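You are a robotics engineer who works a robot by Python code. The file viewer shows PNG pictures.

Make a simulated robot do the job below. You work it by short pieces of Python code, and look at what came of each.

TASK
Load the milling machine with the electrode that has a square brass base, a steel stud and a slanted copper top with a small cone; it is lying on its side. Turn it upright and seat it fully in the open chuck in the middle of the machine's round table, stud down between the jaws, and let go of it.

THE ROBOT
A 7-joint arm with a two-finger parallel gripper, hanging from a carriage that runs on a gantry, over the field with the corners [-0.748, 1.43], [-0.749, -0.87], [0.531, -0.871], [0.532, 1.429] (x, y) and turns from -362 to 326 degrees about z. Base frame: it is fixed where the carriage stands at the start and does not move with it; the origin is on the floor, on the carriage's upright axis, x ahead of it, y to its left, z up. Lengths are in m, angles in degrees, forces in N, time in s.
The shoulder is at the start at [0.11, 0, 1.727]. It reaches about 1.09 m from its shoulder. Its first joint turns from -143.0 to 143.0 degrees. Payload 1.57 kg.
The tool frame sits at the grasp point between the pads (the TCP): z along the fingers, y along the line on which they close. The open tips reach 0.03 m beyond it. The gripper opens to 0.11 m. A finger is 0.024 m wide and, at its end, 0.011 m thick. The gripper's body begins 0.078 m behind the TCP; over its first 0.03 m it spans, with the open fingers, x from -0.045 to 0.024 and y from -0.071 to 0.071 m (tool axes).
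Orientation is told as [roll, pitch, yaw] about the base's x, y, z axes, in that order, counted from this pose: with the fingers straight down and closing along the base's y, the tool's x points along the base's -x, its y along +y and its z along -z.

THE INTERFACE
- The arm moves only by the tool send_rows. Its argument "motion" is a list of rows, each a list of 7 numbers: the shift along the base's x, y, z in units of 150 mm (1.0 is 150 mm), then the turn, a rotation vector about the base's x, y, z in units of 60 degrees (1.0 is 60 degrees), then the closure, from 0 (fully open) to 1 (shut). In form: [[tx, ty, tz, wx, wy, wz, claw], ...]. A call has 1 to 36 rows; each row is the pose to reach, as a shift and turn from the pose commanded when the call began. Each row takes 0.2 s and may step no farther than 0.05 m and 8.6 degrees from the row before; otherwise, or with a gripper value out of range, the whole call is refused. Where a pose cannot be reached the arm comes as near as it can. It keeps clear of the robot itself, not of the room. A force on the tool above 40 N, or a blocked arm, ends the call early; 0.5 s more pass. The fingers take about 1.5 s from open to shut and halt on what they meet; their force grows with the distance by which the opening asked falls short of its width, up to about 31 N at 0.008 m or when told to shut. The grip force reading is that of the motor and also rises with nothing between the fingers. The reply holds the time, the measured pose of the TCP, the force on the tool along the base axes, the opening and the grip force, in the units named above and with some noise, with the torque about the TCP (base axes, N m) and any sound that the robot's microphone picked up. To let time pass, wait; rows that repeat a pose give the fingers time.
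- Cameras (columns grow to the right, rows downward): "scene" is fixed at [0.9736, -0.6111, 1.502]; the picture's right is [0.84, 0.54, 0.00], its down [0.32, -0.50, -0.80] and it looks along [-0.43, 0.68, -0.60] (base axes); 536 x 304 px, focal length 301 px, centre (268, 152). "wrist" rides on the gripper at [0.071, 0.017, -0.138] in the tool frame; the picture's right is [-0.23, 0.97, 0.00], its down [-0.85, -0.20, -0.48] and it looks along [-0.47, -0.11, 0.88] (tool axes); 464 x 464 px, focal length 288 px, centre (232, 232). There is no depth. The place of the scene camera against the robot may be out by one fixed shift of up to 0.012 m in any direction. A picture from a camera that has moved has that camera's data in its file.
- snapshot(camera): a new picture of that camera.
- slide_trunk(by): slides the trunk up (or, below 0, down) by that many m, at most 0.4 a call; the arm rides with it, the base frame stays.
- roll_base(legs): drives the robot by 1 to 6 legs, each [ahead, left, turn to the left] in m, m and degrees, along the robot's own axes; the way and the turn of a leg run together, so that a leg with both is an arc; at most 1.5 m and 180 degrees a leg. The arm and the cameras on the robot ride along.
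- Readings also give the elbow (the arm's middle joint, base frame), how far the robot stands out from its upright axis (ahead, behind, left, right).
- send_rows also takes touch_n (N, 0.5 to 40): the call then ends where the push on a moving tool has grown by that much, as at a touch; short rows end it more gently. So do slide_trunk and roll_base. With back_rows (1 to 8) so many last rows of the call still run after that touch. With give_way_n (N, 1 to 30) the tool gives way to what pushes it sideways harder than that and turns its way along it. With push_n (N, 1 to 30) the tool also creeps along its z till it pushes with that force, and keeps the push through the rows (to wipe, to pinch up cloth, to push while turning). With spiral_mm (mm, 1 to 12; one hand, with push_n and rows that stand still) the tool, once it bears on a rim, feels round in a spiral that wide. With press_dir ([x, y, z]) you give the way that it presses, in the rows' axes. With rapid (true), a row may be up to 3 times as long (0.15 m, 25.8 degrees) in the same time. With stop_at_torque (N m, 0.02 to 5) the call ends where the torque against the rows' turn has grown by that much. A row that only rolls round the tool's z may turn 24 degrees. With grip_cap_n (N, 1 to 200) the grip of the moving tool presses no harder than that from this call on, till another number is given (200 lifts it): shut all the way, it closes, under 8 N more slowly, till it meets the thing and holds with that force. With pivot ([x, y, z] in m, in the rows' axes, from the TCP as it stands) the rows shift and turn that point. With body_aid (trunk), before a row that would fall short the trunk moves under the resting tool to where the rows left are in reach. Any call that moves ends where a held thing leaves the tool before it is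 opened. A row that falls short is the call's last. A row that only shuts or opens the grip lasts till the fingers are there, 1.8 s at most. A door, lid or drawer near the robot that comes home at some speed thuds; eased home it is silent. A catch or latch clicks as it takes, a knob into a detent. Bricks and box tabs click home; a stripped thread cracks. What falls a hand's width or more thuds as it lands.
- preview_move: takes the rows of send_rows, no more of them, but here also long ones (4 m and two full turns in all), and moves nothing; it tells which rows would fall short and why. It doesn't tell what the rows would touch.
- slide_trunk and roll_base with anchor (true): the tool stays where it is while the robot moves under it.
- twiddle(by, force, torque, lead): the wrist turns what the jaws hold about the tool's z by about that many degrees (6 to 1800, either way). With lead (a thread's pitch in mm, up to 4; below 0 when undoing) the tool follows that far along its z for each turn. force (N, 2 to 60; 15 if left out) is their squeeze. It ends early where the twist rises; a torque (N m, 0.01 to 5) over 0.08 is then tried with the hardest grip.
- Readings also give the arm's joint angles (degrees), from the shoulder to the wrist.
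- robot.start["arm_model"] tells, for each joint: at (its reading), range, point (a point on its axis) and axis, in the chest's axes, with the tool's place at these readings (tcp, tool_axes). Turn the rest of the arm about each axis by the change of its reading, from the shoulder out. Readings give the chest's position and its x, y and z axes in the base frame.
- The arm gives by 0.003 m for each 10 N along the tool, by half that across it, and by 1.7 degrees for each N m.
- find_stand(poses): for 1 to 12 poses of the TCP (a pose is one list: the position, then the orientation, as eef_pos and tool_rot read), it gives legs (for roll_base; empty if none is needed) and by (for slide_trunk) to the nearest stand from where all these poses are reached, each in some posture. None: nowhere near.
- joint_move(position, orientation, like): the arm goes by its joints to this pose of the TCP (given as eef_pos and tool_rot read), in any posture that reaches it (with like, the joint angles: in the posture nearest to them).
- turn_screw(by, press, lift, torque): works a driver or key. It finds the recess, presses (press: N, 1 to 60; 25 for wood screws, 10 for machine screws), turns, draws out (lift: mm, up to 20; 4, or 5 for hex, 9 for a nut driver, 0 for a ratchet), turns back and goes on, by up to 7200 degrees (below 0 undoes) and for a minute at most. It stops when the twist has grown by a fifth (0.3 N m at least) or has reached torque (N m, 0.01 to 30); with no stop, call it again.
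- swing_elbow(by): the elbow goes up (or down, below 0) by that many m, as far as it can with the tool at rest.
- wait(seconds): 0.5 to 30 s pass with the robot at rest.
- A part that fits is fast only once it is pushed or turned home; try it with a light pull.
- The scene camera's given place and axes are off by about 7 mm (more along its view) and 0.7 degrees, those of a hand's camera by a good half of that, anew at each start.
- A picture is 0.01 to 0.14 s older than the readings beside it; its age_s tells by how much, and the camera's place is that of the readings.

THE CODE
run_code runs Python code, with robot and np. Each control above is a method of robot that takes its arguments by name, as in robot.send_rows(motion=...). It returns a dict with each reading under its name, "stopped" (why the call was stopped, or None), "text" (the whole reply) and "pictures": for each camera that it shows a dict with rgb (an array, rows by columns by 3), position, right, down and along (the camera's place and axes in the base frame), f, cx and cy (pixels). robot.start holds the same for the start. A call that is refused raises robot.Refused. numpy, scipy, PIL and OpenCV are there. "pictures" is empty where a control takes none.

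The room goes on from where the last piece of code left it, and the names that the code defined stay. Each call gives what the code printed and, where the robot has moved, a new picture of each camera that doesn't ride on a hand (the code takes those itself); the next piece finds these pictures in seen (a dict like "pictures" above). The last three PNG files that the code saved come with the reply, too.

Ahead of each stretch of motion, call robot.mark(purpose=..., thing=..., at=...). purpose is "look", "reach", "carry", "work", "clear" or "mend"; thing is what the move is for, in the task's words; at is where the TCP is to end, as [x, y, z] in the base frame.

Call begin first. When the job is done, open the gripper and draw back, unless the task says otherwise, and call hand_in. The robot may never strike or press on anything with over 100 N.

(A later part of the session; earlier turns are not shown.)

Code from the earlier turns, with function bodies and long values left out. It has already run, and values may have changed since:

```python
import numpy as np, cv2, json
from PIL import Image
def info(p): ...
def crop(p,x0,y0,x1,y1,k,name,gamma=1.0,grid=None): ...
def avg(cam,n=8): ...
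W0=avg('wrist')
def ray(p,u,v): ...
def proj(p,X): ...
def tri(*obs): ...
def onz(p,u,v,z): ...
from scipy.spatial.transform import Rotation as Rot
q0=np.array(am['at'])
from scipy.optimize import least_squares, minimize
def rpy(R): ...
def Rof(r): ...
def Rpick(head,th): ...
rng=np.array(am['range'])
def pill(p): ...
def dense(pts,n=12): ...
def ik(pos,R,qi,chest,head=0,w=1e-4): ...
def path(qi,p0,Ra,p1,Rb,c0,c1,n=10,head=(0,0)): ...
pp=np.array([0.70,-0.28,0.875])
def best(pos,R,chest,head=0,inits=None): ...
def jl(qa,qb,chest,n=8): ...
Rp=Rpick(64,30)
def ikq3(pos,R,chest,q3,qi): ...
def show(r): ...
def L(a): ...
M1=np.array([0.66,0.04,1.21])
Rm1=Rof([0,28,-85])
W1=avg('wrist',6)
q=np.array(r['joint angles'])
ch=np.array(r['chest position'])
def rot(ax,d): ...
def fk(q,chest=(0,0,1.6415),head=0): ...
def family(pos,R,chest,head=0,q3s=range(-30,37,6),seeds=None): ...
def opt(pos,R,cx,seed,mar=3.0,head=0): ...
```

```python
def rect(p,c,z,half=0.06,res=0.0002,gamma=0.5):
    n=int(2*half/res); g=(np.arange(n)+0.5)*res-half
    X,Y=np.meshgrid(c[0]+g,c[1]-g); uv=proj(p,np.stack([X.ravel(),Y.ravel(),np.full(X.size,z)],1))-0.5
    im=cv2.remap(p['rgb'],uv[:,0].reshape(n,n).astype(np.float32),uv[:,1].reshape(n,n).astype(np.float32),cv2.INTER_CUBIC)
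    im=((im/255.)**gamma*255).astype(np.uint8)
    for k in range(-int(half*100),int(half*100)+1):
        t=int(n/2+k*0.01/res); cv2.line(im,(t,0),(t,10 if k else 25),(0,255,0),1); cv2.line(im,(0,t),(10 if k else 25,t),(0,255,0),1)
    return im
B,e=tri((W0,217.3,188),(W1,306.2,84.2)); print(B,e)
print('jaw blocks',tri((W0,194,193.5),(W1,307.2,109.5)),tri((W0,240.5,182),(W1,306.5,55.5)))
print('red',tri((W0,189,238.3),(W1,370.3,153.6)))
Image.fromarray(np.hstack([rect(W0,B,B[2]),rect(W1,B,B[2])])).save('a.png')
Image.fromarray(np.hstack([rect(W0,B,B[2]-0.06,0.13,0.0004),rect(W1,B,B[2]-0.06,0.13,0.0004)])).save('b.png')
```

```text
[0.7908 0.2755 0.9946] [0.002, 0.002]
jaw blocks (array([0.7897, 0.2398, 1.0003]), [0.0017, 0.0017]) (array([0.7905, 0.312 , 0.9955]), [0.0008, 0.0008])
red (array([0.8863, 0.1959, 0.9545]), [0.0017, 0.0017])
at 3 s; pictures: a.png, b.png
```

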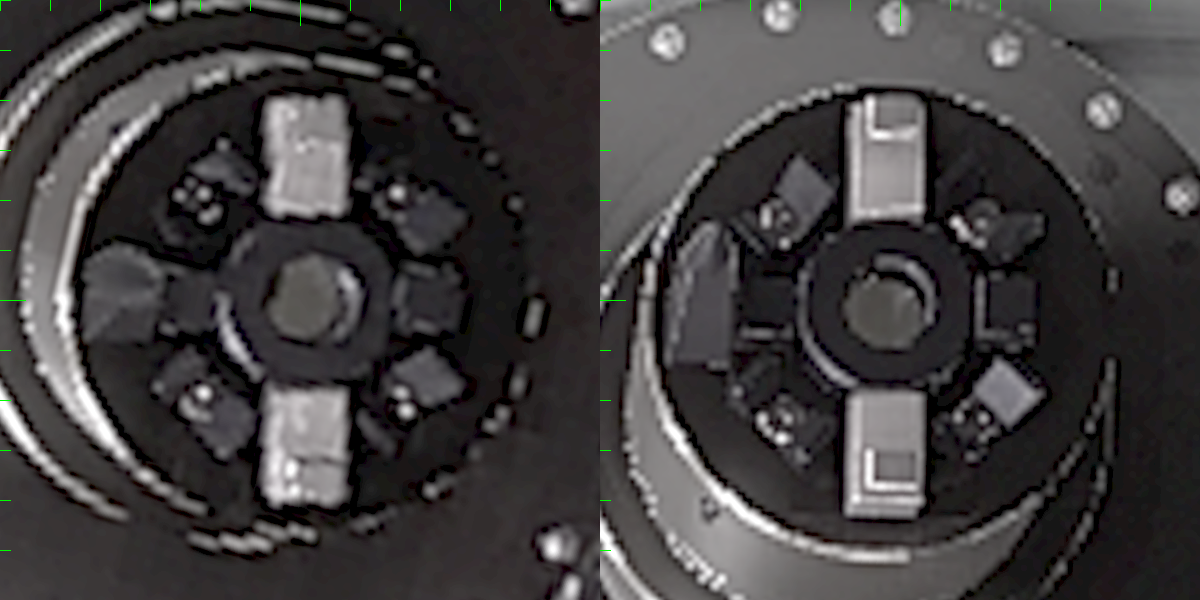

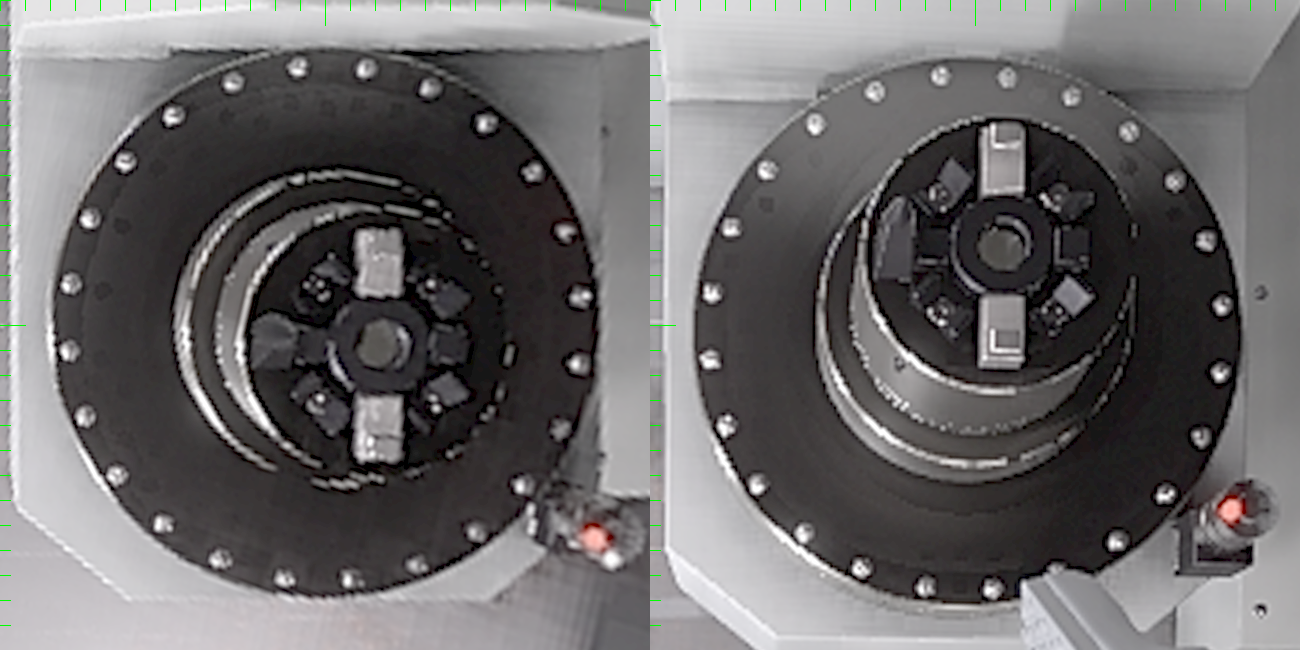

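```python
def opt2(pos,R,cx,cy,seed,mar=2.5,head=0,cz=None):
    def un(v): return v[:7],(cx,cy,v[7] if cz is None else cz)
    def f(v):
        qq,c=un(v); pts,Rm=fk(qq,c,head); d=pill(pts)
        m=np.minimum(qq-rng[:,0],rng[:,1]-qq)
        return np.r_[10*(pts[-1]-pos),2*Rot.from_matrix(Rm@R.T).as_rotvec(),np.maximum(0.26-d,0)**2,0.01*np.maximum(mar-m,0)]
    rr=least_squares(f,np.array(seed,float),bounds=(np.r_[rng[:,0],1.1],np.r_[rng[:,1],1.64]),max_nfev=200,x_scale=[10]*7+[.1])
    qq,c=un(rr.x); pts,_=fk(qq,c,head)
    return qq,np.array(c),np.linalg.norm(rr.fun[:6])/10,pill(dense(pts,4)).min(),pts
pp=np.array([0.693,-0.272,0.875])
for th in (10,15,20):
    for cy in (0.0,0.04,0.08,0.12):
        qq,c,e,cl,pts=opt2(pp,Rpick(64,th),0.155,cy,[5,32,33,-3,5,-30,45,1.3]); print(th,c.round(3),qq.round(1),'e%.4f cl %.3f'%(e,cl),pts[9].round(2))
Ri=Rpick(180,15-90); pin=np.array([0.777,0.2755,1.02])
for c in [(0.155,0.08,1.45),(0.155,0.08,1.55),(0.155,0.08,1.35),(0.0,0.2,1.40),(-0.1,0.25,1.40)]:
    print(c)
    for qq,cl,pts in family(pin+[0,0,0.03],Ri,c,q3s=[-24,0,15,30],seeds=[[-40,25,0,-15,0,20,0],[-30,5,0,20,0,0,0],[-70,25,30,-10,30,20,-20],[-60,10,30,10,90,20,-90]]): print('  ',qq.round(1),'cl %.3f'%cl,'elb',pts[9].round(2),'zmin %.2f'%pts[:13,2].min(),'ymax %.2f'%pts[:,1].max())
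```

```text
10 [0.155 0.    1.513] [-15.8  24.9  33.6  -8.5  27.8 -19.2  48.2] e0.0000 cl 0.160 [ 0.6  -0.18  1.3 ]
10 [0.155 0.04  1.479] [-11.   25.9  33.5  -7.2  22.4 -21.2  48.6] e0.0000 cl 0.167 [ 0.59 -0.17  1.29]
10 [0.155 0.08  1.433] [ -6.7  27.1  33.5  -5.5  17.1 -23.8  49.1] e0.0000 cl 0.172 [ 0.59 -0.16  1.27]
10 [0.155 0.12  1.364] [ -2.8  29.   33.5  -3.4  10.6 -27.3  49.5] e0.0000 cl 0.177 [ 0.58 -0.14  1.24]
15 [0.155 0.    1.502] [-12.7  25.1  33.6  -8.3  30.3 -20.8  44.4] e0.0001 cl 0.149 [ 0.59 -0.2   1.29]
15 [0.155 0.04  1.464] [ -8.   26.3  33.6  -6.8  24.4 -22.9  45.4] e0.0001 cl 0.155 [ 0.58 -0.19  1.28]
15 [0.155 0.08  1.413] [ -3.9  27.7  33.6  -5.   18.7 -25.8  46.6] e0.0001 cl 0.159 [ 0.58 -0.17  1.26]
15 [0.155 0.12  1.331] [ -0.2  30.   33.6  -2.6  11.4 -29.8  48. ] e0.0001 cl 0.164 [ 0.57 -0.15  1.22]
20 [0.155 0.    1.488] [ -9.6  25.4  33.6  -8.   32.  -22.6  41.5] e0.0001 cl 0.138 [ 0.58 -0.22  1.29]
20 [0.155 0.04  1.446] [ -5.1  26.7  33.6  -6.4  26.1 -24.9  43.1] e0.0001 cl 0.143 [ 0.58 -0.2   1.27]
20 [0.155 0.08  1.388] [ -1.1  28.3  33.6  -4.5  19.8 -27.9  44.9] e0.0001 cl 0.147 [ 0.57 -0.19  1.25]
20 [0.155 0.12  1.284] [  2.3  31.3  33.6  -1.6  11.  -33.   47.4] e0.0001 cl 0.152 [ 0.57 -0.17  1.2 ]
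(0.155, 0.08, 1.45)
   [-29.2  -2.2 -24.   30.6 -59.4 -10.1   9.7] cl 0.269 elb [0.3  0.26 1.08] zmin 1.08 ymax 0.28
   [ -29.2   -2.2  -24.    30.6  120.6   10.1 -170.3] cl 0.269 elb [0.3  0.26 1.08] zmin 1.08 ymax 0.28
   [-42.2  -2.1  -0.   31.6 -48.2 -20.2  42. ] cl 0.260 elb [0.35 0.16 1.03] zmin 1.03 ymax 0.28
   [ -42.2   -2.1   -0.    31.6  131.8   20.2 -138. ] cl 0.260 elb [0.35 0.16 1.03] zmin 1.03 ymax 0.28
   [-48.1  -2.9  15.   31.9 -34.  -25.5  60.5] cl 0.206 elb [0.4  0.1  1.05] zmin 1.05 ymax 0.28
   [ -48.1   -2.9   15.    31.9  146.    25.5 -119.5] cl 0.206 elb [0.4  0.1  1.05] zmin 1.05 ymax 0.28
   [-52.1  -3.9  30.   32.1 -15.3 -29.2  80.5] cl 0.169 elb [0.45 0.07 1.1 ] zmin 1.10 ymax 0.28
(0.155, 0.08, 1.55)
   [-11.8  -3.9 -24.   24.4 -82.   -3.4  36.1] cl 0.273 elb [0.3  0.26 1.15] zmin 1.12 ymax 0.28
   [ -11.8   -3.9  -24.    24.4   98.     3.4 -143.9] cl 0.273 elb [0.3  0.26 1.15] zmin 1.12 ymax 0.28
   [-41.8  -2.2   0.   26.2 -60.7 -15.8  63.3] cl 0.260 elb [0.34 0.15 1.1 ] zmin 1.10 ymax 0.28
   [ -41.8   -2.2   -0.    26.2  119.3   15.8 -116.7] cl 0.260 elb [0.34 0.15 1.1 ] zmin 1.10 ymax 0.28
   [-58.1  -3.5  15.   26.4 -42.9 -22.5  80.3] cl 0.201 elb [0.4  0.09 1.12] zmin 1.12 ymax 0.28
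   [-58.1  -3.5  15.   26.4 137.1  22.5 -99.7] cl 0.201 elb [0.4  0.09 1.12] zmin 1.12 ymax 0.28
   [-74.2  -6.4  30.   25.8 -19.3 -27.7 100.9] cl 0.171 elb [0.46 0.07 1.18] zmin 1.13 ymax 0.28
   [-74.2  -6.4  30.   25.8 160.7  27.7 -79.1] cl 0.171 elb [0.46 0.07 1.18] zmin 1.13 ymax 0.28
(0.155, 0.08, 1.35)
   [-40.7   0.9 -24.   35.1 -59.1 -16.1  -2.9] cl 0.273 elb [0.32 0.28 1.02] zmin 1.01 ymax 0.28
   [-43.1  -0.1  -0.   35.6 -42.7 -25.6  25.6] cl 0.272 elb [0.38 0.19 0.97] zmin 0.95 ymax 0.28
   [ -43.1   -0.1   -0.    35.6  137.3   25.6 -154.4] cl 0.272 elb [0.38 0.19 0.97] zmin 0.95 ymax 0.28
   [-41.6  -0.7  15.   36.2 -26.  -30.1  44.8] cl 0.225 elb [0.43 0.12 0.99] zmin 0.97 ymax 0.28
   [ -41.6   -0.7   15.    36.2  154.    30.1 -135.2] cl 0.225 elb [0.43 0.12 0.99] zmin 0.97 ymax 0.28
(0.0, 0.2, 1.4)
   [  4.9   3.  -24.   27.2 -22.2 -13.6 -28.5] cl 0.432 elb [0.32 0.34 1.06] zmin 1.05 ymax 0.34
   [-11.4   4.   -0.   28.4 -14.1 -17.2  11.9] cl 0.421 elb [0.33 0.24 1.01] zmin 1.01 ymax 0.28
   [-20.7   3.4  15.   28.2  -6.1 -18.4  35.8] cl 0.350 elb [0.34 0.18 1.03] zmin 1.03 ymax 0.28
   [-31.2   2.   30.   27.    3.2 -18.4  59.8] cl 0.297 elb [0.35 0.14 1.08] zmin 1.08 ymax 0.28
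(-0.1, 0.25, 1.4)
   [ 23.9   8.  -24.   19.2 -19.5 -11.  -25.1] cl 0.472 elb [0.31 0.32 1.08] zmin 1.08 ymax 0.32
   [ -3.1   9.5  -0.   21.7  -4.6 -13.5   4.3] cl 0.452 elb [0.31 0.27 1.05] zmin 1.04 ymax 0.28
   [-18.9   8.9  15.   20.9   4.6 -13.1  23.1] cl 0.412 elb [0.31 0.23 1.06] zmin 1.06 ymax 0.28
   [-38.8   6.9  30.   17.5  14.6 -10.9  41.7] cl 0.390 elb [0.31 0.21 1.09] zmin 1.09 ymax 0.28
at 3 s; pictures: none, as the robot has not moved
```

```python
def jl(qa,qb,chest,n=8,head=0):
    for t in np.linspace(0,1,n+1):
        qq=np.array(qa)*(1-t)+np.array(qb)*t; pts,Rm=fk(qq,chest,head)
        print('%.2f'%t,'tcp',pts[-1].round(3),'rpy',rpy(Rm).round(0),'elb',pts[9].round(2),'wr',pts[13].round(2),'cl %.3f'%pill(dense(pts,4)).min(),'zmin %.2f'%pts[:13,2].min(),'xmax %.2f'%pts[:,0].max())
def ikq(pos,R,chest,q3,qi,head=0):
    def f(q):
        pts,Rm=fk(q,chest,head)
        return np.r_[pts[-1]-pos,0.2*Rot.from_matrix(Rm@R.T).as_rotvec(),0.001*(q[2]-q3)]
    rr=least_squares(f,np.clip(np.array(qi,float),rng[:,0]+.01,rng[:,1]-.01),bounds=(rng[:,0],rng[:,1])); return rr.x,np.linalg.norm(rr.fun[:6])
Rp=Rpick(64,15)
qcur=q.copy()
for cz in (1.47,1.5):
  C1=(0.155,0.04,cz)
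  for dz in (0.09,0.05,0):
    qp,e=ikq(pp+[0,0,dz],Rp,C1,33,[-8,26.3,33.6,-6.8,24.4,-22.9,45.4]); print(cz,dz,qp.round(1),e,pill(dense(fk(qp,C1)[0],4)).min())
C1=(0.155,0.04,1.5)
qpre,e=ikq(pp+[0,0,0.085],Rp,C1,33,qp)
jl(qcur,qpre,C1)
w_=robot.wait(seconds=0.5); show(w_)
```

```text
1.47 0.09 [  0.9  37.   35.9 -12.9 -11.1 -18.9  53.4] 0.002438832759162902 0.1227304251780271
1.47 0.05 [  2.2  34.1  33.  -12.6   0.2 -18.1  49.2] 7.660097765041392e-10 0.13207348878278036
1.47 0 [ -7.5  25.9  33.   -6.7  25.7 -22.9  45.5] 9.548543465741003e-09 0.15435276120283142
1.5 0.09 [  3.8  35.3  33.  -13.5  -4.  -17.6  51. ] 6.623714788345107e-08 0.12512333410005766
1.5 0.05 [ -3.3  29.8  33.   -9.5  14.3 -20.6  45.3] 3.623020166172997e-08 0.14955882185432887
1.5 0 [-12.3  16.   32.5   0.8  51.6 -28.   57.3] 0.0002119078260383557 0.11746468167750108
0.00 tcp [0.853 0.123 1.065] rpy [  5.  30. -77.] elb [ 0.64 -0.03  1.27] wr [0.86 0.   1.27] cl 0.220 zmin 1.26 xmax 0.86
0.12 tcp [0.849 0.07  1.047] rpy [  4.  29. -82.] elb [ 0.63 -0.06  1.26] wr [ 0.85 -0.04  1.25] cl 0.198 zmin 1.25 xmax 0.85
0.25 tcp [0.84  0.017 1.03 ] rpy [  3.  27. -88.] elb [ 0.61 -0.09  1.25] wr [ 0.83 -0.09  1.24] cl 0.175 zmin 1.24 xmax 0.84
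0.38 tcp [ 0.826 -0.035  1.014] rpy [  2.  26. -93.] elb [ 0.59 -0.12  1.25] wr [ 0.81 -0.14  1.22] cl 0.152 zmin 1.24 xmax 0.83
0.50 tcp [ 0.808 -0.086  1.   ] rpy [  1.  24. -98.] elb [ 0.57 -0.14  1.24] wr [ 0.79 -0.18  1.21] cl 0.128 zmin 1.24 xmax 0.81
0.62 tcp [ 0.785 -0.136  0.987] rpy [   1.   22. -103.] elb [ 0.55 -0.16  1.24] wr [ 0.76 -0.22  1.2 ] cl 0.103 zmin 1.23 xmax 0.78
0.75 tcp [ 0.758 -0.183  0.976] rpy [   0.   20. -107.] elb [ 0.53 -0.18  1.24] wr [ 0.73 -0.26  1.2 ] cl 0.078 zmin 1.23 xmax 0.76
0.88 tcp [ 0.727 -0.229  0.967] rpy [   0.   17. -112.] elb [ 0.5  -0.2   1.24] wr [ 0.7  -0.29  1.19] cl 0.052 zmin 1.23 xmax 0.73
1.00 tcp [ 0.693 -0.272  0.96 ] rpy [   0.   15. -116.] elb [ 0.48 -0.22  1.24] wr [ 0.67 -0.33  1.19] cl 0.026 zmin 1.23 xmax 0.69
{'stopped': None, 'time_s': 3.2, 'eef_pos': [0.6986, 0.0826, 1.2026], 'tool_rot': [5.3, 30.4, -76.6], 'force': [-0.2, -0.8, 0.3], 'mean force': [-0.07, -0.02, 0.01], 'ft_torque': [-0.01, -0.01, -0.04], 'opening': 0.1102, 'gripper_force': 0.0, 'joint angles': [-18.9, 16.8, 22.5, 14.2, 62.9, -38.2, 85.9], 'elbow': [0.4902, -0.0706, 1.407], 'the head leant on something, up to 4 N': '', 'trunk travel left (down, up)': [-0.575, 0.02], 'robot x, y, heading': [-0.0022, 0.0, -0.1], 'stands out': [0.773, 0.14, 0.119, 0.152], 'chest position': [-0.0, 0.0001, 1.6369], 'chest axes': [[1.0, 0.0, 0.0001], [0.0, 1.0, 0.0001], [-0.0001, -0.0001, 1.0]], 'stops so far': 1}
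at 3 s; pictures: scene
```

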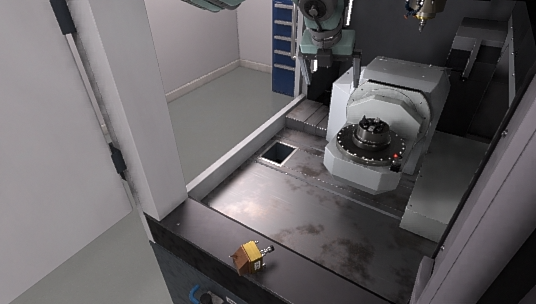

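```python
TH=12; Rp=Rpick(64,TH)
for cz in (1.30,1.33,1.36):
    C1=(0.155,0.12,cz); qp,e=ikq(pp,Rp,C1,33,[-2,31,33,-5,8,-27,49]); print(cz,qp.round(1),e,pill(dense(fk(qp,C1)[0],4)).min())
C1=(0.155,0.12,1.33); qp,e=ikq(pp,Rp,C1,33,[-2,31,33,-5,8,-27,49])
chn=np.array([0,0,1.6369])
qA=qp.copy(); qA[0]=-38
for t in np.linspace(0,1,11):
    qq=qcur*(1-t)+qA*t; pts,Rm=fk(qq,chn)
    print('%.1f'%t,pts[-1].round(3),'cl %.3f'%pill(dense(pts,4)).min(),'y',pts[5:15,1].round(3),'zmax %.2f xmax %.2f'%(pts[5:,2].max(),pts[:,0].max()))
print(fk(qA,chn))
```

```text
1.3 [  3.1  37.   33.7  -8.  -10.8 -25.1  51.9] 0.0003734723481198681 0.15473691908818488
1.33 [  2.4  34.3  33.   -6.9  -2.8 -25.3  49.9] 3.721626201961983e-10 0.16266589176472962
1.36 [ -1.   29.2  33.   -3.3  11.7 -27.9  48.8] 3.8628746536537663e-10 0.17090142492140295
0.0 [0.698 0.083 1.202] cl 0.130 y [ 0.025 -0.007 -0.034 -0.056 -0.071 -0.077 -0.083 -0.067 -0.036 -0.005] zmax 1.46 xmax 0.70
0.1 [0.733 0.052 1.209] cl 0.139 y [ 0.034  0.002 -0.026 -0.05  -0.067 -0.078 -0.089 -0.081 -0.057 -0.029] zmax 1.47 xmax 0.73
0.2 [0.758 0.022 1.215] cl 0.148 y [ 0.042  0.011 -0.018 -0.043 -0.063 -0.079 -0.094 -0.093 -0.076 -0.051] zmax 1.49 xmax 0.76
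0.3 [ 0.773 -0.006  1.218] cl 0.158 y [ 0.051  0.02  -0.009 -0.035 -0.059 -0.079 -0.098 -0.104 -0.092 -0.07 ] zmax 1.50 xmax 0.77
0.4 [ 0.779 -0.029  1.22 ] cl 0.167 y [ 0.059  0.029 -0.    -0.028 -0.054 -0.078 -0.101 -0.112 -0.105 -0.086] zmax 1.51 xmax 0.78
0.5 [ 0.777 -0.047  1.218] cl 0.175 y [ 0.068  0.038  0.008 -0.021 -0.049 -0.076 -0.101 -0.116 -0.114 -0.097] zmax 1.51 xmax 0.78
0.6 [ 0.768 -0.058  1.213] cl 0.182 y [ 0.076  0.046  0.016 -0.014 -0.043 -0.072 -0.099 -0.116 -0.117 -0.102] zmax 1.52 xmax 0.77
0.7 [ 0.753 -0.061  1.206] cl 0.189 y [ 0.084  0.054  0.024 -0.006 -0.036 -0.066 -0.094 -0.112 -0.114 -0.1  ] zmax 1.54 xmax 0.75
0.8 [ 0.734 -0.056  1.198] cl 0.196 y [ 0.091  0.061  0.031  0.001 -0.029 -0.058 -0.085 -0.103 -0.105 -0.093] zmax 1.56 xmax 0.73
0.9 [ 0.713 -0.042  1.19 ] cl 0.202 y [ 0.098  0.067  0.037  0.008 -0.02  -0.047 -0.072 -0.089 -0.09  -0.078] zmax 1.57 xmax 0.71
1.0 [ 0.69  -0.021  1.182] cl 0.208 y [ 0.104  0.073  0.043  0.015 -0.011 -0.034 -0.056 -0.068 -0.068 -0.056] zmax 1.59 xmax 0.70
(array([[ 0.11  ,  0.    ,  1.7219],
       [ 0.11  ,  0.    ,  1.6369],
       [ 0.1389,  0.0225,  1.5832],
       [ 0.1865,  0.0598,  1.5594],
       [ 0.2365,  0.0988,  1.5739],
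       [ 0.3001,  0.1036,  1.586 ],
       [ 0.357 ,  0.0727,  1.5919],
       [ 0.4148,  0.0431,  1.5902],
       [ 0.4728,  0.0151,  1.5809],
       [ 0.53  , -0.0107,  1.5642],
       [ 0.5858, -0.034 ,  1.5402],
       [ 0.6372, -0.0556,  1.5181],
       [ 0.6801, -0.0684,  1.471 ],
       [ 0.702 , -0.0683,  1.4098],
       [ 0.6989, -0.0562,  1.3511],
       [ 0.69  , -0.0214,  1.1819]]), array([[-0.2429,  0.9687, -0.0516],
       [ 0.9475,  0.2483,  0.2014],
       [ 0.2079, -0.    , -0.9781]]))
at 3 s; pictures: none, as the robot has not moved
```

```python
robot.mark(purpose='mend',thing='electrode (free the arm, take the stand for the pick)',at=[0.70,0.203,1.203])
r=robot.roll_base(legs=[[0.0,0.12,0.0]]); show(r)
W2=avg('wrist',6); crop(W2,0,0,464,464,2,'w.png',0.7,20);
```

```text
{'stopped': 'stopped in leg 1: the robot was blocked (no touch is felt); the commanded pose is now the measured one', 'time_s': 5.1, 'eef_pos': [0.7, 0.1013, 1.2026], 'tool_rot': [5.3, 30.4, -76.6], 'force': [0.3, -0.3, 0.4], 'ft_torque': [-0.03, -0.01, 0.0], 'opening': 0.1102, 'gripper_force': 0.1, 'joint angles': [-18.8, 16.8, 22.5, 14.1, 62.9, -38.2, 85.9], 'elbow': [0.488, -0.053, 1.4067], 'the head leant on something, up to 47 N': '', 'trunk travel left (down, up)': [-0.576, 0.019], 'robot x, y, heading': [-0.0015, 0.0168, 0.1], 'stands out': [0.773, 0.14, 0.119, 0.152], 'chest position': [-0.0002, 0.0189, 1.6382], 'chest axes': [[1.0, 0.0, 0.0], [0.0, 1.0, 0.0], [0.0, 0.0, 1.0]], 'stops so far': 2, 'stopped in leg 1': 'the robot was blocked (no touch is felt); the commanded pose is now the measured one'}
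at 5 s; pictures: scene, w.png
```

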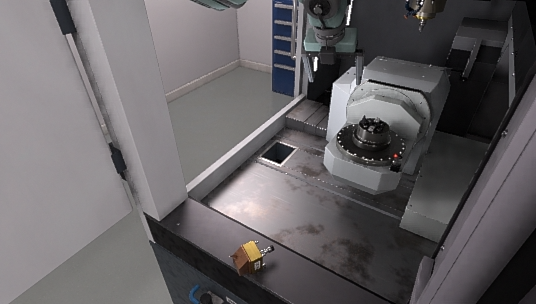

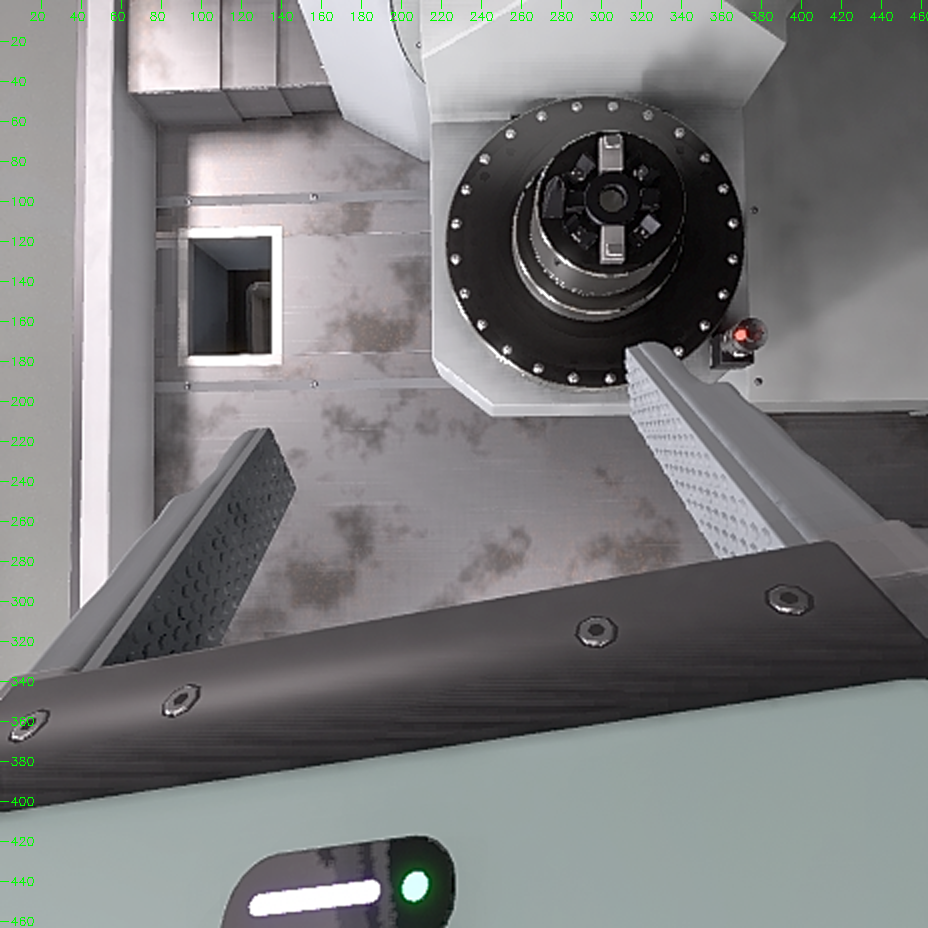

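```python
w_=robot.wait(seconds=0.5); show(w_)
S2=avg('scene',8)
im=crop(S2,170,0,370,100,7,'a.png',0.6,20)
pts,_=fk(w_['joint angles'],w_['chest position']); print(pts); print(proj(S2,pts))
```

```text
{'stopped': None, 'time_s': 5.6, 'eef_pos': [0.7, 0.1013, 1.2025], 'tool_rot': [5.3, 30.4, -76.6], 'force': [0.8, -0.2, -0.5], 'mean force': [0.14, 0.09, -0.03], 'ft_torque': [0.0, -0.02, 0.03], 'opening': 0.1102, 'gripper_force': 0.0, 'joint angles': [-18.8, 16.8, 22.5, 14.1, 62.9, -38.2, 85.9], 'elbow': [0.488, -0.053, 1.4067], 'the head leant on something, up to 5 N': '', 'trunk travel left (down, up)': [-0.576, 0.019], 'robot x, y, heading': [-0.0015, 0.0168, 0.1], 'stands out': [0.773, 0.14, 0.119, 0.152], 'chest position': [-0.0002, 0.0189, 1.6382], 'chest axes': [[1.0, 0.0, 0.0], [0.0, 1.0, 0.0], [0.0, 0.0, 1.0]], 'stops so far': 2}
[[ 0.1098  0.0189  1.7232]
 [ 0.1098  0.0189  1.6382]
 [ 0.1276  0.025   1.576 ]
 [ 0.1616  0.0365  1.5218]
 [ 0.209   0.0527  1.4804]
 [ 0.2609  0.0441  1.4421]
 [ 0.3092  0.012   1.4128]
 [ 0.3656 -0.0159  1.3966]
 [ 0.4268 -0.0379  1.3945]
 [ 0.4889 -0.0527  1.4065]
 [ 0.5483 -0.0593  1.432 ]
 [ 0.6032 -0.0654  1.4555]
 [ 0.6654 -0.05    1.4448]
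 [ 0.7038 -0.0192  1.4023]
 [ 0.702   0.0114  1.3507]
 [ 0.697   0.0994  1.2019]]
[[  94.2275 -195.2087]
 [ 106.4513 -142.2181]
 [ 120.9129 -108.0969]
 [ 139.1975  -80.8283]
 [ 160.0807  -61.072 ]
 [ 174.1985  -42.7877]
 [ 180.3     -27.4451]
 [ 189.6338  -17.0818]
 [ 202.358   -12.7539]
 [ 218.559   -15.747 ]
 [ 238.1204  -27.4853]
 [ 259.0107  -40.0211]
 [ 292.2379  -32.0584]
 [ 316.5728   -6.4741]
 [ 319.7439   18.9279]
 [ 326.5107   73.1324]]
at 6 s; pictures: scene, a.png
```

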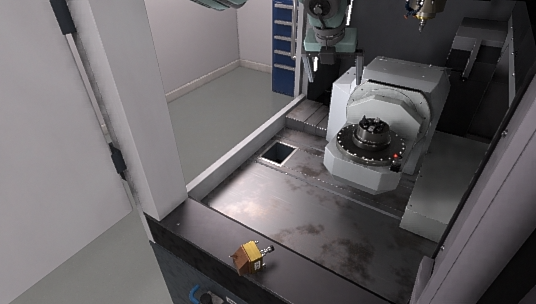

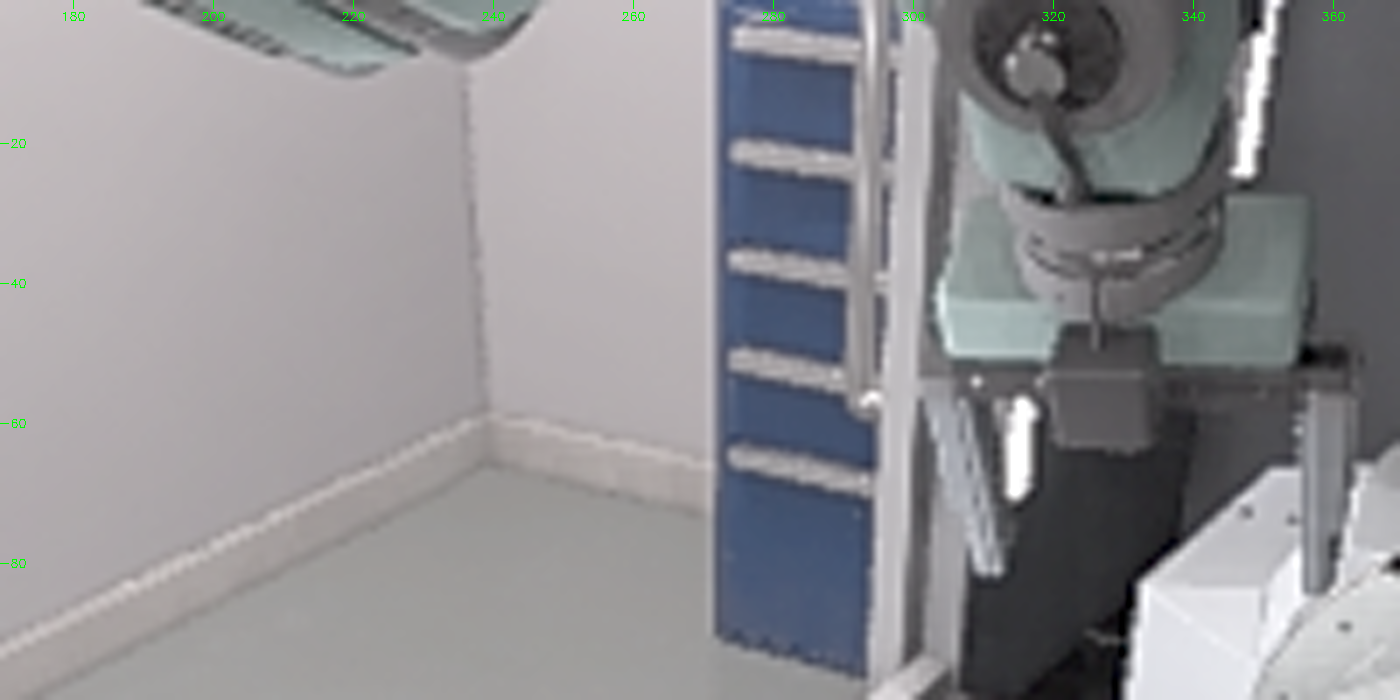

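```python
qcur=np.array(w_['joint angles']); chn=np.array(w_['chest position'])
for qB in ([-24,30,10,-2,10,-27,55],[-28,31,14,-4,8,-26,55]):
  qB=np.array(qB,float); print(qB)
  for t in np.linspace(0,1,7):
    qq=qcur*(1-t)+qB*t; pts,Rm=fk(qq,chn)
    print('%.1f'%t,pts[-1].round(3),rpy(Rm).round(0),'cl %.3f'%pill(dense(pts,4)).min(),'y',pts[5:15,1].round(2),'zmax %.2f xmax %.2f'%(pts[5:,2].max(),pts[:,0].max()))
pts,Rm=fk(qcur,chn)
print(robot.preview_move(motion=[[0,0,0,0,0,0,0]])['text'])
D=np.linalg.norm(pts[:,None]-pts[None],axis=-1); print(np.diag(D,2),np.diag(D,3))
pts,Rm=fk(q0); D=np.linalg.norm(pts[:,None]-pts[None],axis=-1); print(np.diag(D,2),np.diag(D,3))
```

```text
[-24.  30.  10.  -2.  10. -27.  55.]
0.0 [0.697 0.099 1.202] [  5.  30. -77.] cl 0.147 y [ 0.04  0.01 -0.02 -0.04 -0.05 -0.06 -0.07 -0.05 -0.02  0.01] zmax 1.46 xmax 0.70
0.2 [0.735 0.107 1.199] [  7.  30. -77.] cl 0.174 y [ 0.05  0.03  0.   -0.02 -0.03 -0.04 -0.05 -0.04 -0.01  0.02] zmax 1.46 xmax 0.73
0.3 [0.761 0.118 1.194] [  9.  27. -76.] cl 0.202 y [ 0.06  0.04  0.03  0.01 -0.   -0.02 -0.02 -0.02  0.01  0.04] zmax 1.47 xmax 0.76
0.5 [0.776 0.134 1.188] [  9.  24. -73.] cl 0.229 y [0.07 0.06 0.05 0.03 0.02 0.01 0.01 0.01 0.03 0.06] zmax 1.49 xmax 0.78
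0.7 [0.782 0.152 1.186] [  9.  19. -68.] cl 0.253 y [0.08 0.07 0.07 0.06 0.05 0.05 0.04 0.05 0.07 0.09] zmax 1.51 xmax 0.78
0.8 [0.783 0.169 1.187] [  8.  14. -61.] cl 0.272 y [0.09 0.09 0.09 0.09 0.08 0.08 0.08 0.09 0.1  0.12] zmax 1.53 xmax 0.78
1.0 [0.78  0.184 1.195] [  6.   8. -52.] cl 0.276 y [0.1  0.1  0.11 0.11 0.12 0.12 0.12 0.13 0.14 0.15] zmax 1.55 xmax 0.78
[-28.  31.  14.  -4.   8. -26.  55.]
0.0 [0.697 0.099 1.202] [  5.  30. -77.] cl 0.147 y [ 0.04  0.01 -0.02 -0.04 -0.05 -0.06 -0.07 -0.05 -0.02  0.01] zmax 1.46 xmax 0.70
0.2 [0.738 0.099 1.199] [  7.  29. -79.] cl 0.174 y [ 0.06  0.03  0.   -0.02 -0.03 -0.04 -0.05 -0.04 -0.02  0.01] zmax 1.46 xmax 0.74
0.3 [0.764 0.104 1.193] [  8.  27. -79.] cl 0.201 y [ 0.07  0.05  0.03  0.01 -0.01 -0.02 -0.03 -0.03 -0.    0.02] zmax 1.48 xmax 0.76
0.5 [0.777 0.114 1.186] [  8.  23. -77.] cl 0.228 y [ 0.08  0.06  0.05  0.03  0.02  0.01 -0.   -0.    0.02  0.04] zmax 1.50 xmax 0.78
0.7 [0.779 0.128 1.181] [  7.  19. -73.] cl 0.253 y [0.09 0.08 0.07 0.06 0.05 0.04 0.03 0.03 0.05 0.07] zmax 1.52 xmax 0.78
0.8 [0.773 0.144 1.18 ] [  6.  14. -66.] cl 0.275 y [0.1  0.09 0.09 0.08 0.08 0.07 0.07 0.07 0.08 0.1 ] zmax 1.54 xmax 0.77
1.0 [0.763 0.16  1.186] [  4.   8. -56.] cl 0.284 y [0.11 0.11 0.11 0.11 0.11 0.11 0.11 0.11 0.12 0.13] zmax 1.56 xmax 0.77
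every row is in reach
[0.1484 0.1286 0.1286 0.1275 0.1275 0.129  0.129  0.129  0.129  0.125
 0.1181 0.1228 0.1181 0.233 ] [0.2087 0.1895 0.1899 0.1851 0.1904 0.1911 0.1911 0.1911 0.1887 0.1806
 0.1633 0.1633 0.2869]
[0.1451 0.1256 0.1256 0.1294 0.1294 0.13   0.13   0.13   0.13   0.125
 0.1198 0.1246 0.1198 0.233 ] [0.1954 0.1778 0.1885 0.1927 0.1942 0.1949 0.1949 0.1949 0.19   0.1829
 0.1696 0.1696 0.2896]
at 6 s; pictures: scene
```

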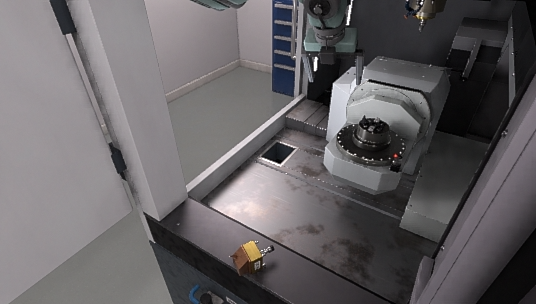

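```python
qB=np.array([-21,31,16,-4,8,-26,60.]); pts,Rm=fk(qB,chn); jl(qcur,qB,chn,4)
robot.mark(purpose='mend',thing='electrode (ease the bent arm before reaching on)',at=L(pts[-1]))
r=robot.joint_move(position=L(pts[-1]),orientation=L(rpy(Rm)),like=L(qB)); show(r)
W3=avg('wrist',6); crop(W3,0,0,464,464,2,'w.png',0.7,20);
```

```text
0.00 tcp [0.697 0.099 1.202] rpy [  5.  30. -77.] elb [ 0.49 -0.05  1.41] wr [ 0.7  -0.02  1.4 ] cl 0.147 zmin 1.39 xmax 0.70
0.25 tcp [0.756 0.071 1.198] rpy [  7.  28. -83.] elb [ 0.52 -0.04  1.43] wr [ 0.74 -0.04  1.4 ] cl 0.173 zmin 1.43 xmax 0.76
0.50 tcp [0.783 0.053 1.188] rpy [  7.  23. -85.] elb [ 0.54 -0.02  1.46] wr [ 0.76 -0.04  1.4 ] cl 0.201 zmin 1.45 xmax 0.78
0.75 tcp [0.785 0.046 1.181] rpy [  6.  16. -82.] elb [0.56 0.01 1.5 ] wr [ 0.77 -0.02  1.4 ] cl 0.225 zmin 1.46 xmax 0.79
1.00 tcp [0.774 0.047 1.185] rpy [  3.   9. -72.] elb [0.57 0.03 1.54] wr [0.77 0.01 1.41] cl 0.244 zmin 1.47 xmax 0.77
{'stopped': 'the arm was blocked; the commanded pose is now the measured one', 'time_s': 8.7, 'eef_pos': [0.7885, 0.0513, 1.1972], 'tool_rot': [7.4, 23.0, -84.8], 'force': [0.4, -0.6, -0.2], 'ft_torque': [0.0, -0.02, 0.0], 'opening': 0.1102, 'gripper_force': 0.1, 'joint angles': [-19.9, 25.1, 19.1, 3.8, 33.1, -31.5, 71.1], 'elbow': [0.5501, -0.0154, 1.4823], 'the head leant on something, up to 51 N': '', 'trunk travel left (down, up)': [-0.579, 0.016], 'robot x, y, heading': [-0.0012, 0.017, 0.1], 'stands out': [0.859, 0.14, 0.12, 0.138], 'chest position': [0.0009, 0.0184, 1.6419], 'chest axes': [[1.0, 0.0002, 0.0], [-0.0002, 1.0, 0.0], [0.0, 0.0, 1.0]], 'hardest press of base, trunk or arm so far': '51 N', 'stops so far': 3}
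at 9 s; hardest press of base, trunk or arm so far: 51 N; pictures: scene, w.png
```

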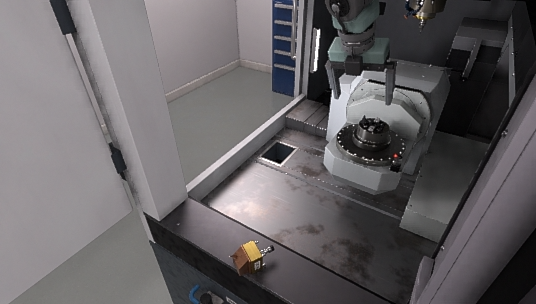

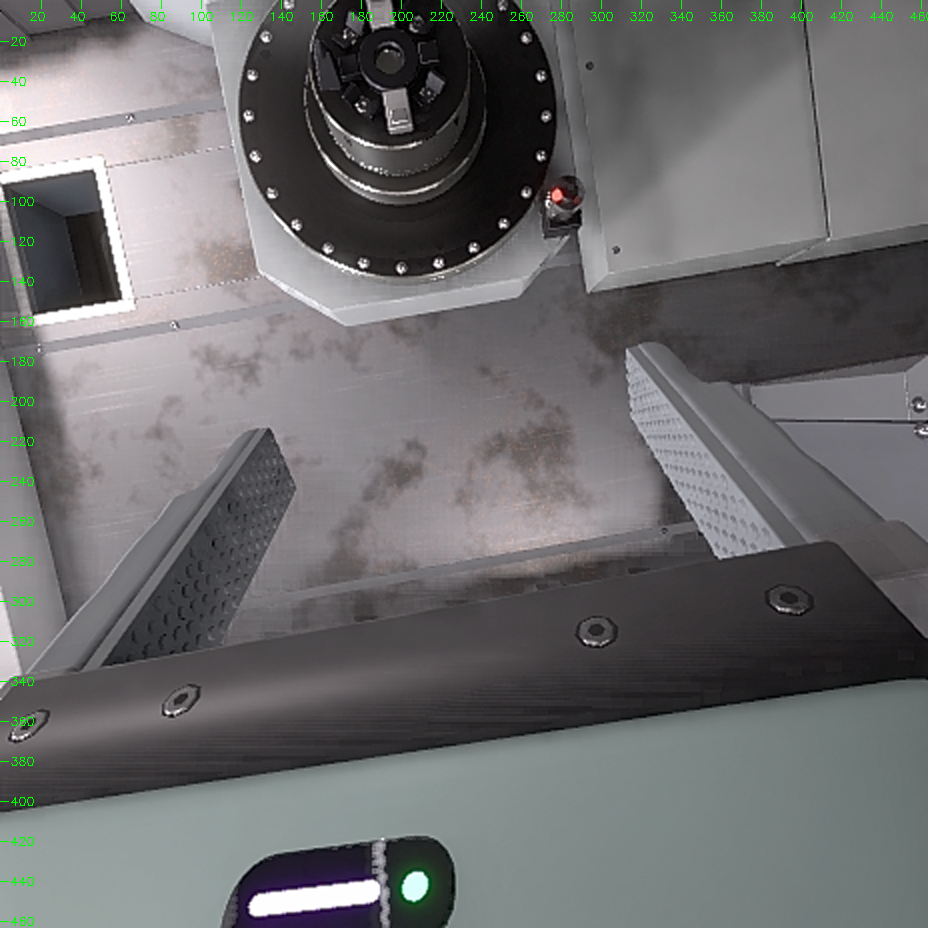

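```python
w3=robot.wait(seconds=0.5); print(w3['text'])
S3=avg('scene',8)
crop(S3,250,0,460,110,6,'a.png',0.5,20)
Q=[(q0,[0.0006,0,1.6415]),([-18.9,16.8,22.5,14.2,63.0,-38.2,86.0],[0,0,1.6369]),([-18.8,16.8,22.5,14.1,62.9,-38.2,85.9],[-0.0002,0.0189,1.6382]),(w3['joint angles'],w3['chest position'])]
for i in range(16): print(i,*[fk(a,b)[0][i].round(3) for a,b in Q])
```

```text
time_s: 9.2
eef_pos: [0.7881, 0.0508, 1.1975]
tool_rot: [7.3, 23.0, -85.0]
force: [-0.6, 0.4, 0.4]
mean force: [0.3, 0.26, 0.06]
ft_torque: [-0.01, 0.02, -0.02]
opening: 0.1102
gripper_force: 0.1
joint angles: [-19.8, 25.1, 19.1, 3.7, 33.0, -31.5, 71.1]
elbow: [0.5518, -0.0146, 1.4805]
trunk travel left (down, up): [-0.579, 0.016]
robot x, y, heading: [-0.0015, 0.0168, 0.1]
stands out: [0.859, 0.14, 0.12, 0.138]
chest position: [0.0006, 0.0182, 1.6422]
chest axes: [[1.0, 0.0, 0.0], [0.0, 1.0, 0.0], [0.0, 0.0, 1.0]]
hardest press of base, trunk or arm so far: 51 N
stops so far: 3
0 [0.111 0.    1.726] [0.11  0.    1.722] [0.11  0.019 1.723] [0.111 0.018 1.727]
1 [0.111 0.    1.642] [0.11  0.    1.637] [0.11  0.019 1.638] [0.111 0.018 1.642]
2 [0.142 0.006 1.585] [0.128 0.006 1.575] [0.128 0.025 1.576] [0.137 0.028 1.583]
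3 [0.197 0.018 1.552] [0.162 0.018 1.521] [0.162 0.037 1.522] [0.184 0.044 1.542]
4 [0.261 0.031 1.551] [0.209 0.034 1.479] [0.209 0.053 1.48 ] [0.243 0.066 1.525]
5 [0.321 0.055 1.551] [0.261 0.025 1.441] [0.261 0.044 1.442] [0.306 0.066 1.51 ]
6 [0.375 0.091 1.55 ] [ 0.309 -0.007  1.412] [0.309 0.012 1.413] [0.366 0.045 1.497]
7 [0.43  0.126 1.552] [ 0.366 -0.034  1.395] [ 0.366 -0.016  1.397] [0.427 0.024 1.488]
8 [0.484 0.161 1.557] [ 0.427 -0.056  1.393] [ 0.427 -0.038  1.394] [0.488 0.004 1.483]
9 [0.538 0.197 1.565] [ 0.489 -0.071  1.406] [ 0.489 -0.053  1.406] [ 0.55  -0.016  1.482]
10 [0.592 0.232 1.576] [ 0.549 -0.077  1.432] [ 0.548 -0.059  1.432] [ 0.613 -0.035  1.486]
11 [0.642 0.264 1.586] [ 0.603 -0.083  1.456] [ 0.603 -0.065  1.456] [ 0.67  -0.052  1.489]
12 [0.692 0.296 1.56 ] [ 0.666 -0.067  1.445] [ 0.665 -0.05   1.445] [ 0.728 -0.056  1.461]
13 [0.722 0.316 1.505] [ 0.704 -0.036  1.403] [ 0.704 -0.019  1.402] [ 0.766 -0.043  1.41 ]
14 [0.722 0.315 1.445] [ 0.702 -0.005  1.351] [0.702 0.011 1.351] [ 0.772 -0.019  1.355]
15 [0.722 0.315 1.272] [0.698 0.083 1.202] [0.697 0.099 1.202] [0.787 0.05  1.197]
at 9 s; hardest press of base, trunk or arm so far: 51 N; pictures: scene, a.png
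```

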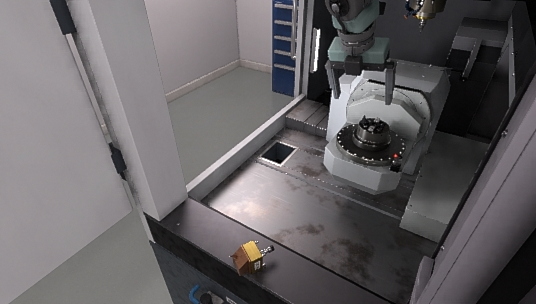

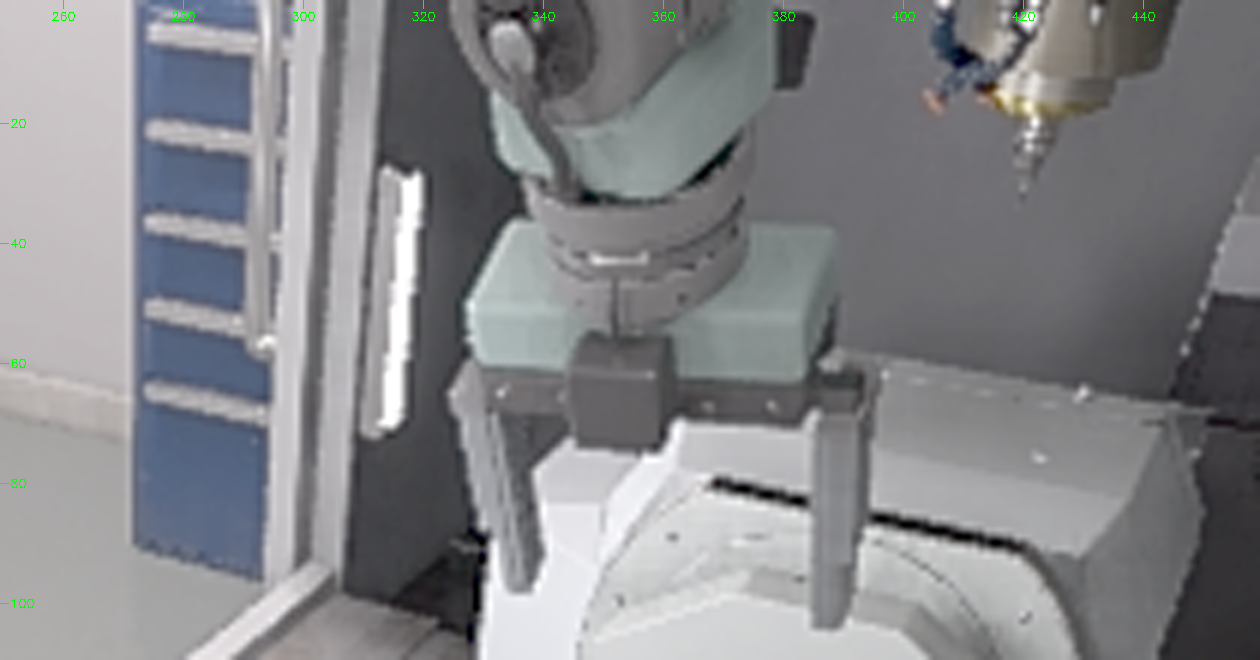

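```python
for th in (10,15):
    for cy in (0.06,0.10,0.14):
        qq,c,e,cl,pts=opt2(pp,Rpick(64,th),0.155,cy,[0,28,30,-4,15,-25,45,1.40],mar=7); print(th,c.round(3),qq.round(1),'e%.4f cl %.3f'%(e,cl),pts[9].round(2))
qcur=np.array(w3['joint angles'])
for th,cy,cz in ((12,0.10,1.385),(12,0.10,1.375),(12,0.12,1.35)):
    qp,e=ikq(pp,Rpick(64,th),(0.155,cy,cz),29,[3,29,29,-4,15,-25,45]); print(th,cy,cz,qp.round(1),e,pill(dense(fk(qp,(0.155,cy,cz))[0],4)).min())
```

```text
10 [0.155 0.06  1.49 ] [ -2.3  25.9  29.1  -7.1  21.7 -20.7  48.8] e0.0000 cl 0.165 [ 0.59 -0.17  1.29]
10 [0.155 0.1   1.444] [  1.7  27.   29.1  -5.5  16.9 -23.3  49.4] e0.0000 cl 0.170 [ 0.59 -0.16  1.27]
10 [0.155 0.14  1.377] [  5.3  28.7  29.   -3.5  11.3 -26.7  49.9] e0.0000 cl 0.174 [ 0.58 -0.14  1.24]
15 [0.155 0.06  1.474] [  0.6  26.3  29.1  -6.8  24.  -22.5  45.7] e0.0001 cl 0.153 [ 0.58 -0.19  1.28]
15 [0.155 0.1   1.423] [  4.4  27.6  29.1  -5.1  18.7 -25.3  46.9] e0.0001 cl 0.157 [ 0.58 -0.17  1.26]
15 [0.155 0.14  1.344] [  7.9  29.6  29.1  -2.9  12.5 -29.3  48.3] e0.0001 cl 0.161 [ 0.57 -0.16  1.23]
12 0.1 1.385 [  9.   34.2  29.  -10.8  -1.6 -20.4  51.2] 6.419246005197182e-11 0.14777217230497103
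12 0.1 1.375 [ 10.   35.2  29.  -11.6  -4.6 -20.   52.4] 1.0728244088322707e-11 0.1430450194146267
12 0.12 1.35 [ 10.2  35.2  29.   -9.9  -4.4 -22.2  51.7] 9.461532621034964e-08 0.1497309114356199
at 9 s; hardest press of base, trunk or arm so far: 51 N; pictures: none, as the robot has not moved
```

```python
robot.mark(purpose='reach',thing='electrode',at=[0.788,0.051,1.058])
r=robot.slide_trunk(by=-0.14); print(r['text'])
W4=avg('wrist',6); crop(W4,0,0,464,464,2,'w.png',0.7,20)
TH=18; Rp=Rpick(64,TH)
for cz in (1.41,1.40,1.39):
    qp,e=ikq(pp,Rp,(0.155,0.10,cz),29,[5,29,29,-6,15,-25,45]); print(cz,qp.round(1),e,pill(dense(fk(qp,(0.155,0.10,cz))[0],4)).min())
qp,e=ikq(pp,Rp,(0.155,0.10,1.40),29,[5,29,29,-6,15,-25,45])
qA=qp.copy(); qA[0]=-18
jl(np.array(r['joint angles']),qA,r['chest position'],5)
```

```text
time_s: 10.4
eef_pos: [0.7875, 0.0496, 1.1932]
tool_rot: [7.3, 23.0, -85.0]
force: [-0.9, 0.6, 0.0]
ft_torque: [-0.01, 0.01, -0.04]
opening: 0.1102
gripper_force: 0.1
joint angles: [-19.8, 25.0, 19.1, 3.8, 33.2, -31.6, 71.1]
elbow: [0.5521, -0.0161, 1.479]
the head leant on something, up to 21 N
trunk travel left (down, up): [-0.575, 0.02]
robot x, y, heading: [-0.0015, 0.0167, 0.1]
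stands out: [0.859, 0.14, 0.12, 0.138]
chest position: [0.0001, 0.0182, 1.6382]
chest axes: [[1.0, 0.0, 0.0], [0.0, 1.0, -0.0001], [0.0, 0.0001, 1.0]]
hardest press of base, trunk or arm so far: 51 N
stops so far: 4
stopped: the arm was blocked (head on something outside, ahead, 1.90 m up); the commanded pose is now the measured one
1.41 [  6.1  27.7  29.   -4.6  20.2 -26.7  45.9] 9.52759417074401e-09 0.14908569784454542
1.4 [  7.2  29.4  29.   -6.   15.8 -25.7  45.5] 6.096679691725119e-10 0.14849877329773695
1.39 [  8.3  30.8  29.   -7.2  12.  -24.9  45.6] 1.6718109840980426e-10 0.14601447643091772
0.00 tcp [0.786 0.05  1.192] rpy [  7.  23. -85.] elb [ 0.55 -0.02  1.48] wr [ 0.77 -0.04  1.41] cl 0.204 zmin 1.46 xmax 0.79
0.20 tcp [ 0.774 -0.003  1.177] rpy [  6.  21. -87.] elb [ 0.55 -0.04  1.48] wr [ 0.75 -0.09  1.39] cl 0.189 zmin 1.45 xmax 0.77
0.40 tcp [ 0.753 -0.05   1.161] rpy [  5.  19. -89.] elb [ 0.54 -0.06  1.49] wr [ 0.73 -0.13  1.38] cl 0.173 zmin 1.44 xmax 0.75
0.60 tcp [ 0.726 -0.089  1.145] rpy [  3.  18. -90.] elb [ 0.53 -0.08  1.49] wr [ 0.71 -0.16  1.37] cl 0.157 zmin 1.42 xmax 0.73
0.80 tcp [ 0.692 -0.118  1.129] rpy [  2.  18. -91.] elb [ 0.52 -0.1   1.5 ] wr [ 0.68 -0.19  1.35] cl 0.140 zmin 1.41 xmax 0.69
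1.00 tcp [ 0.656 -0.136  1.113] rpy [  0.  18. -91.] elb [ 0.51 -0.11  1.5 ] wr [ 0.65 -0.21  1.33] cl 0.123 zmin 1.40 xmax 0.66
at 10 s; hardest press of base, trunk or arm so far: 51 N; pictures: scene, w.png
```

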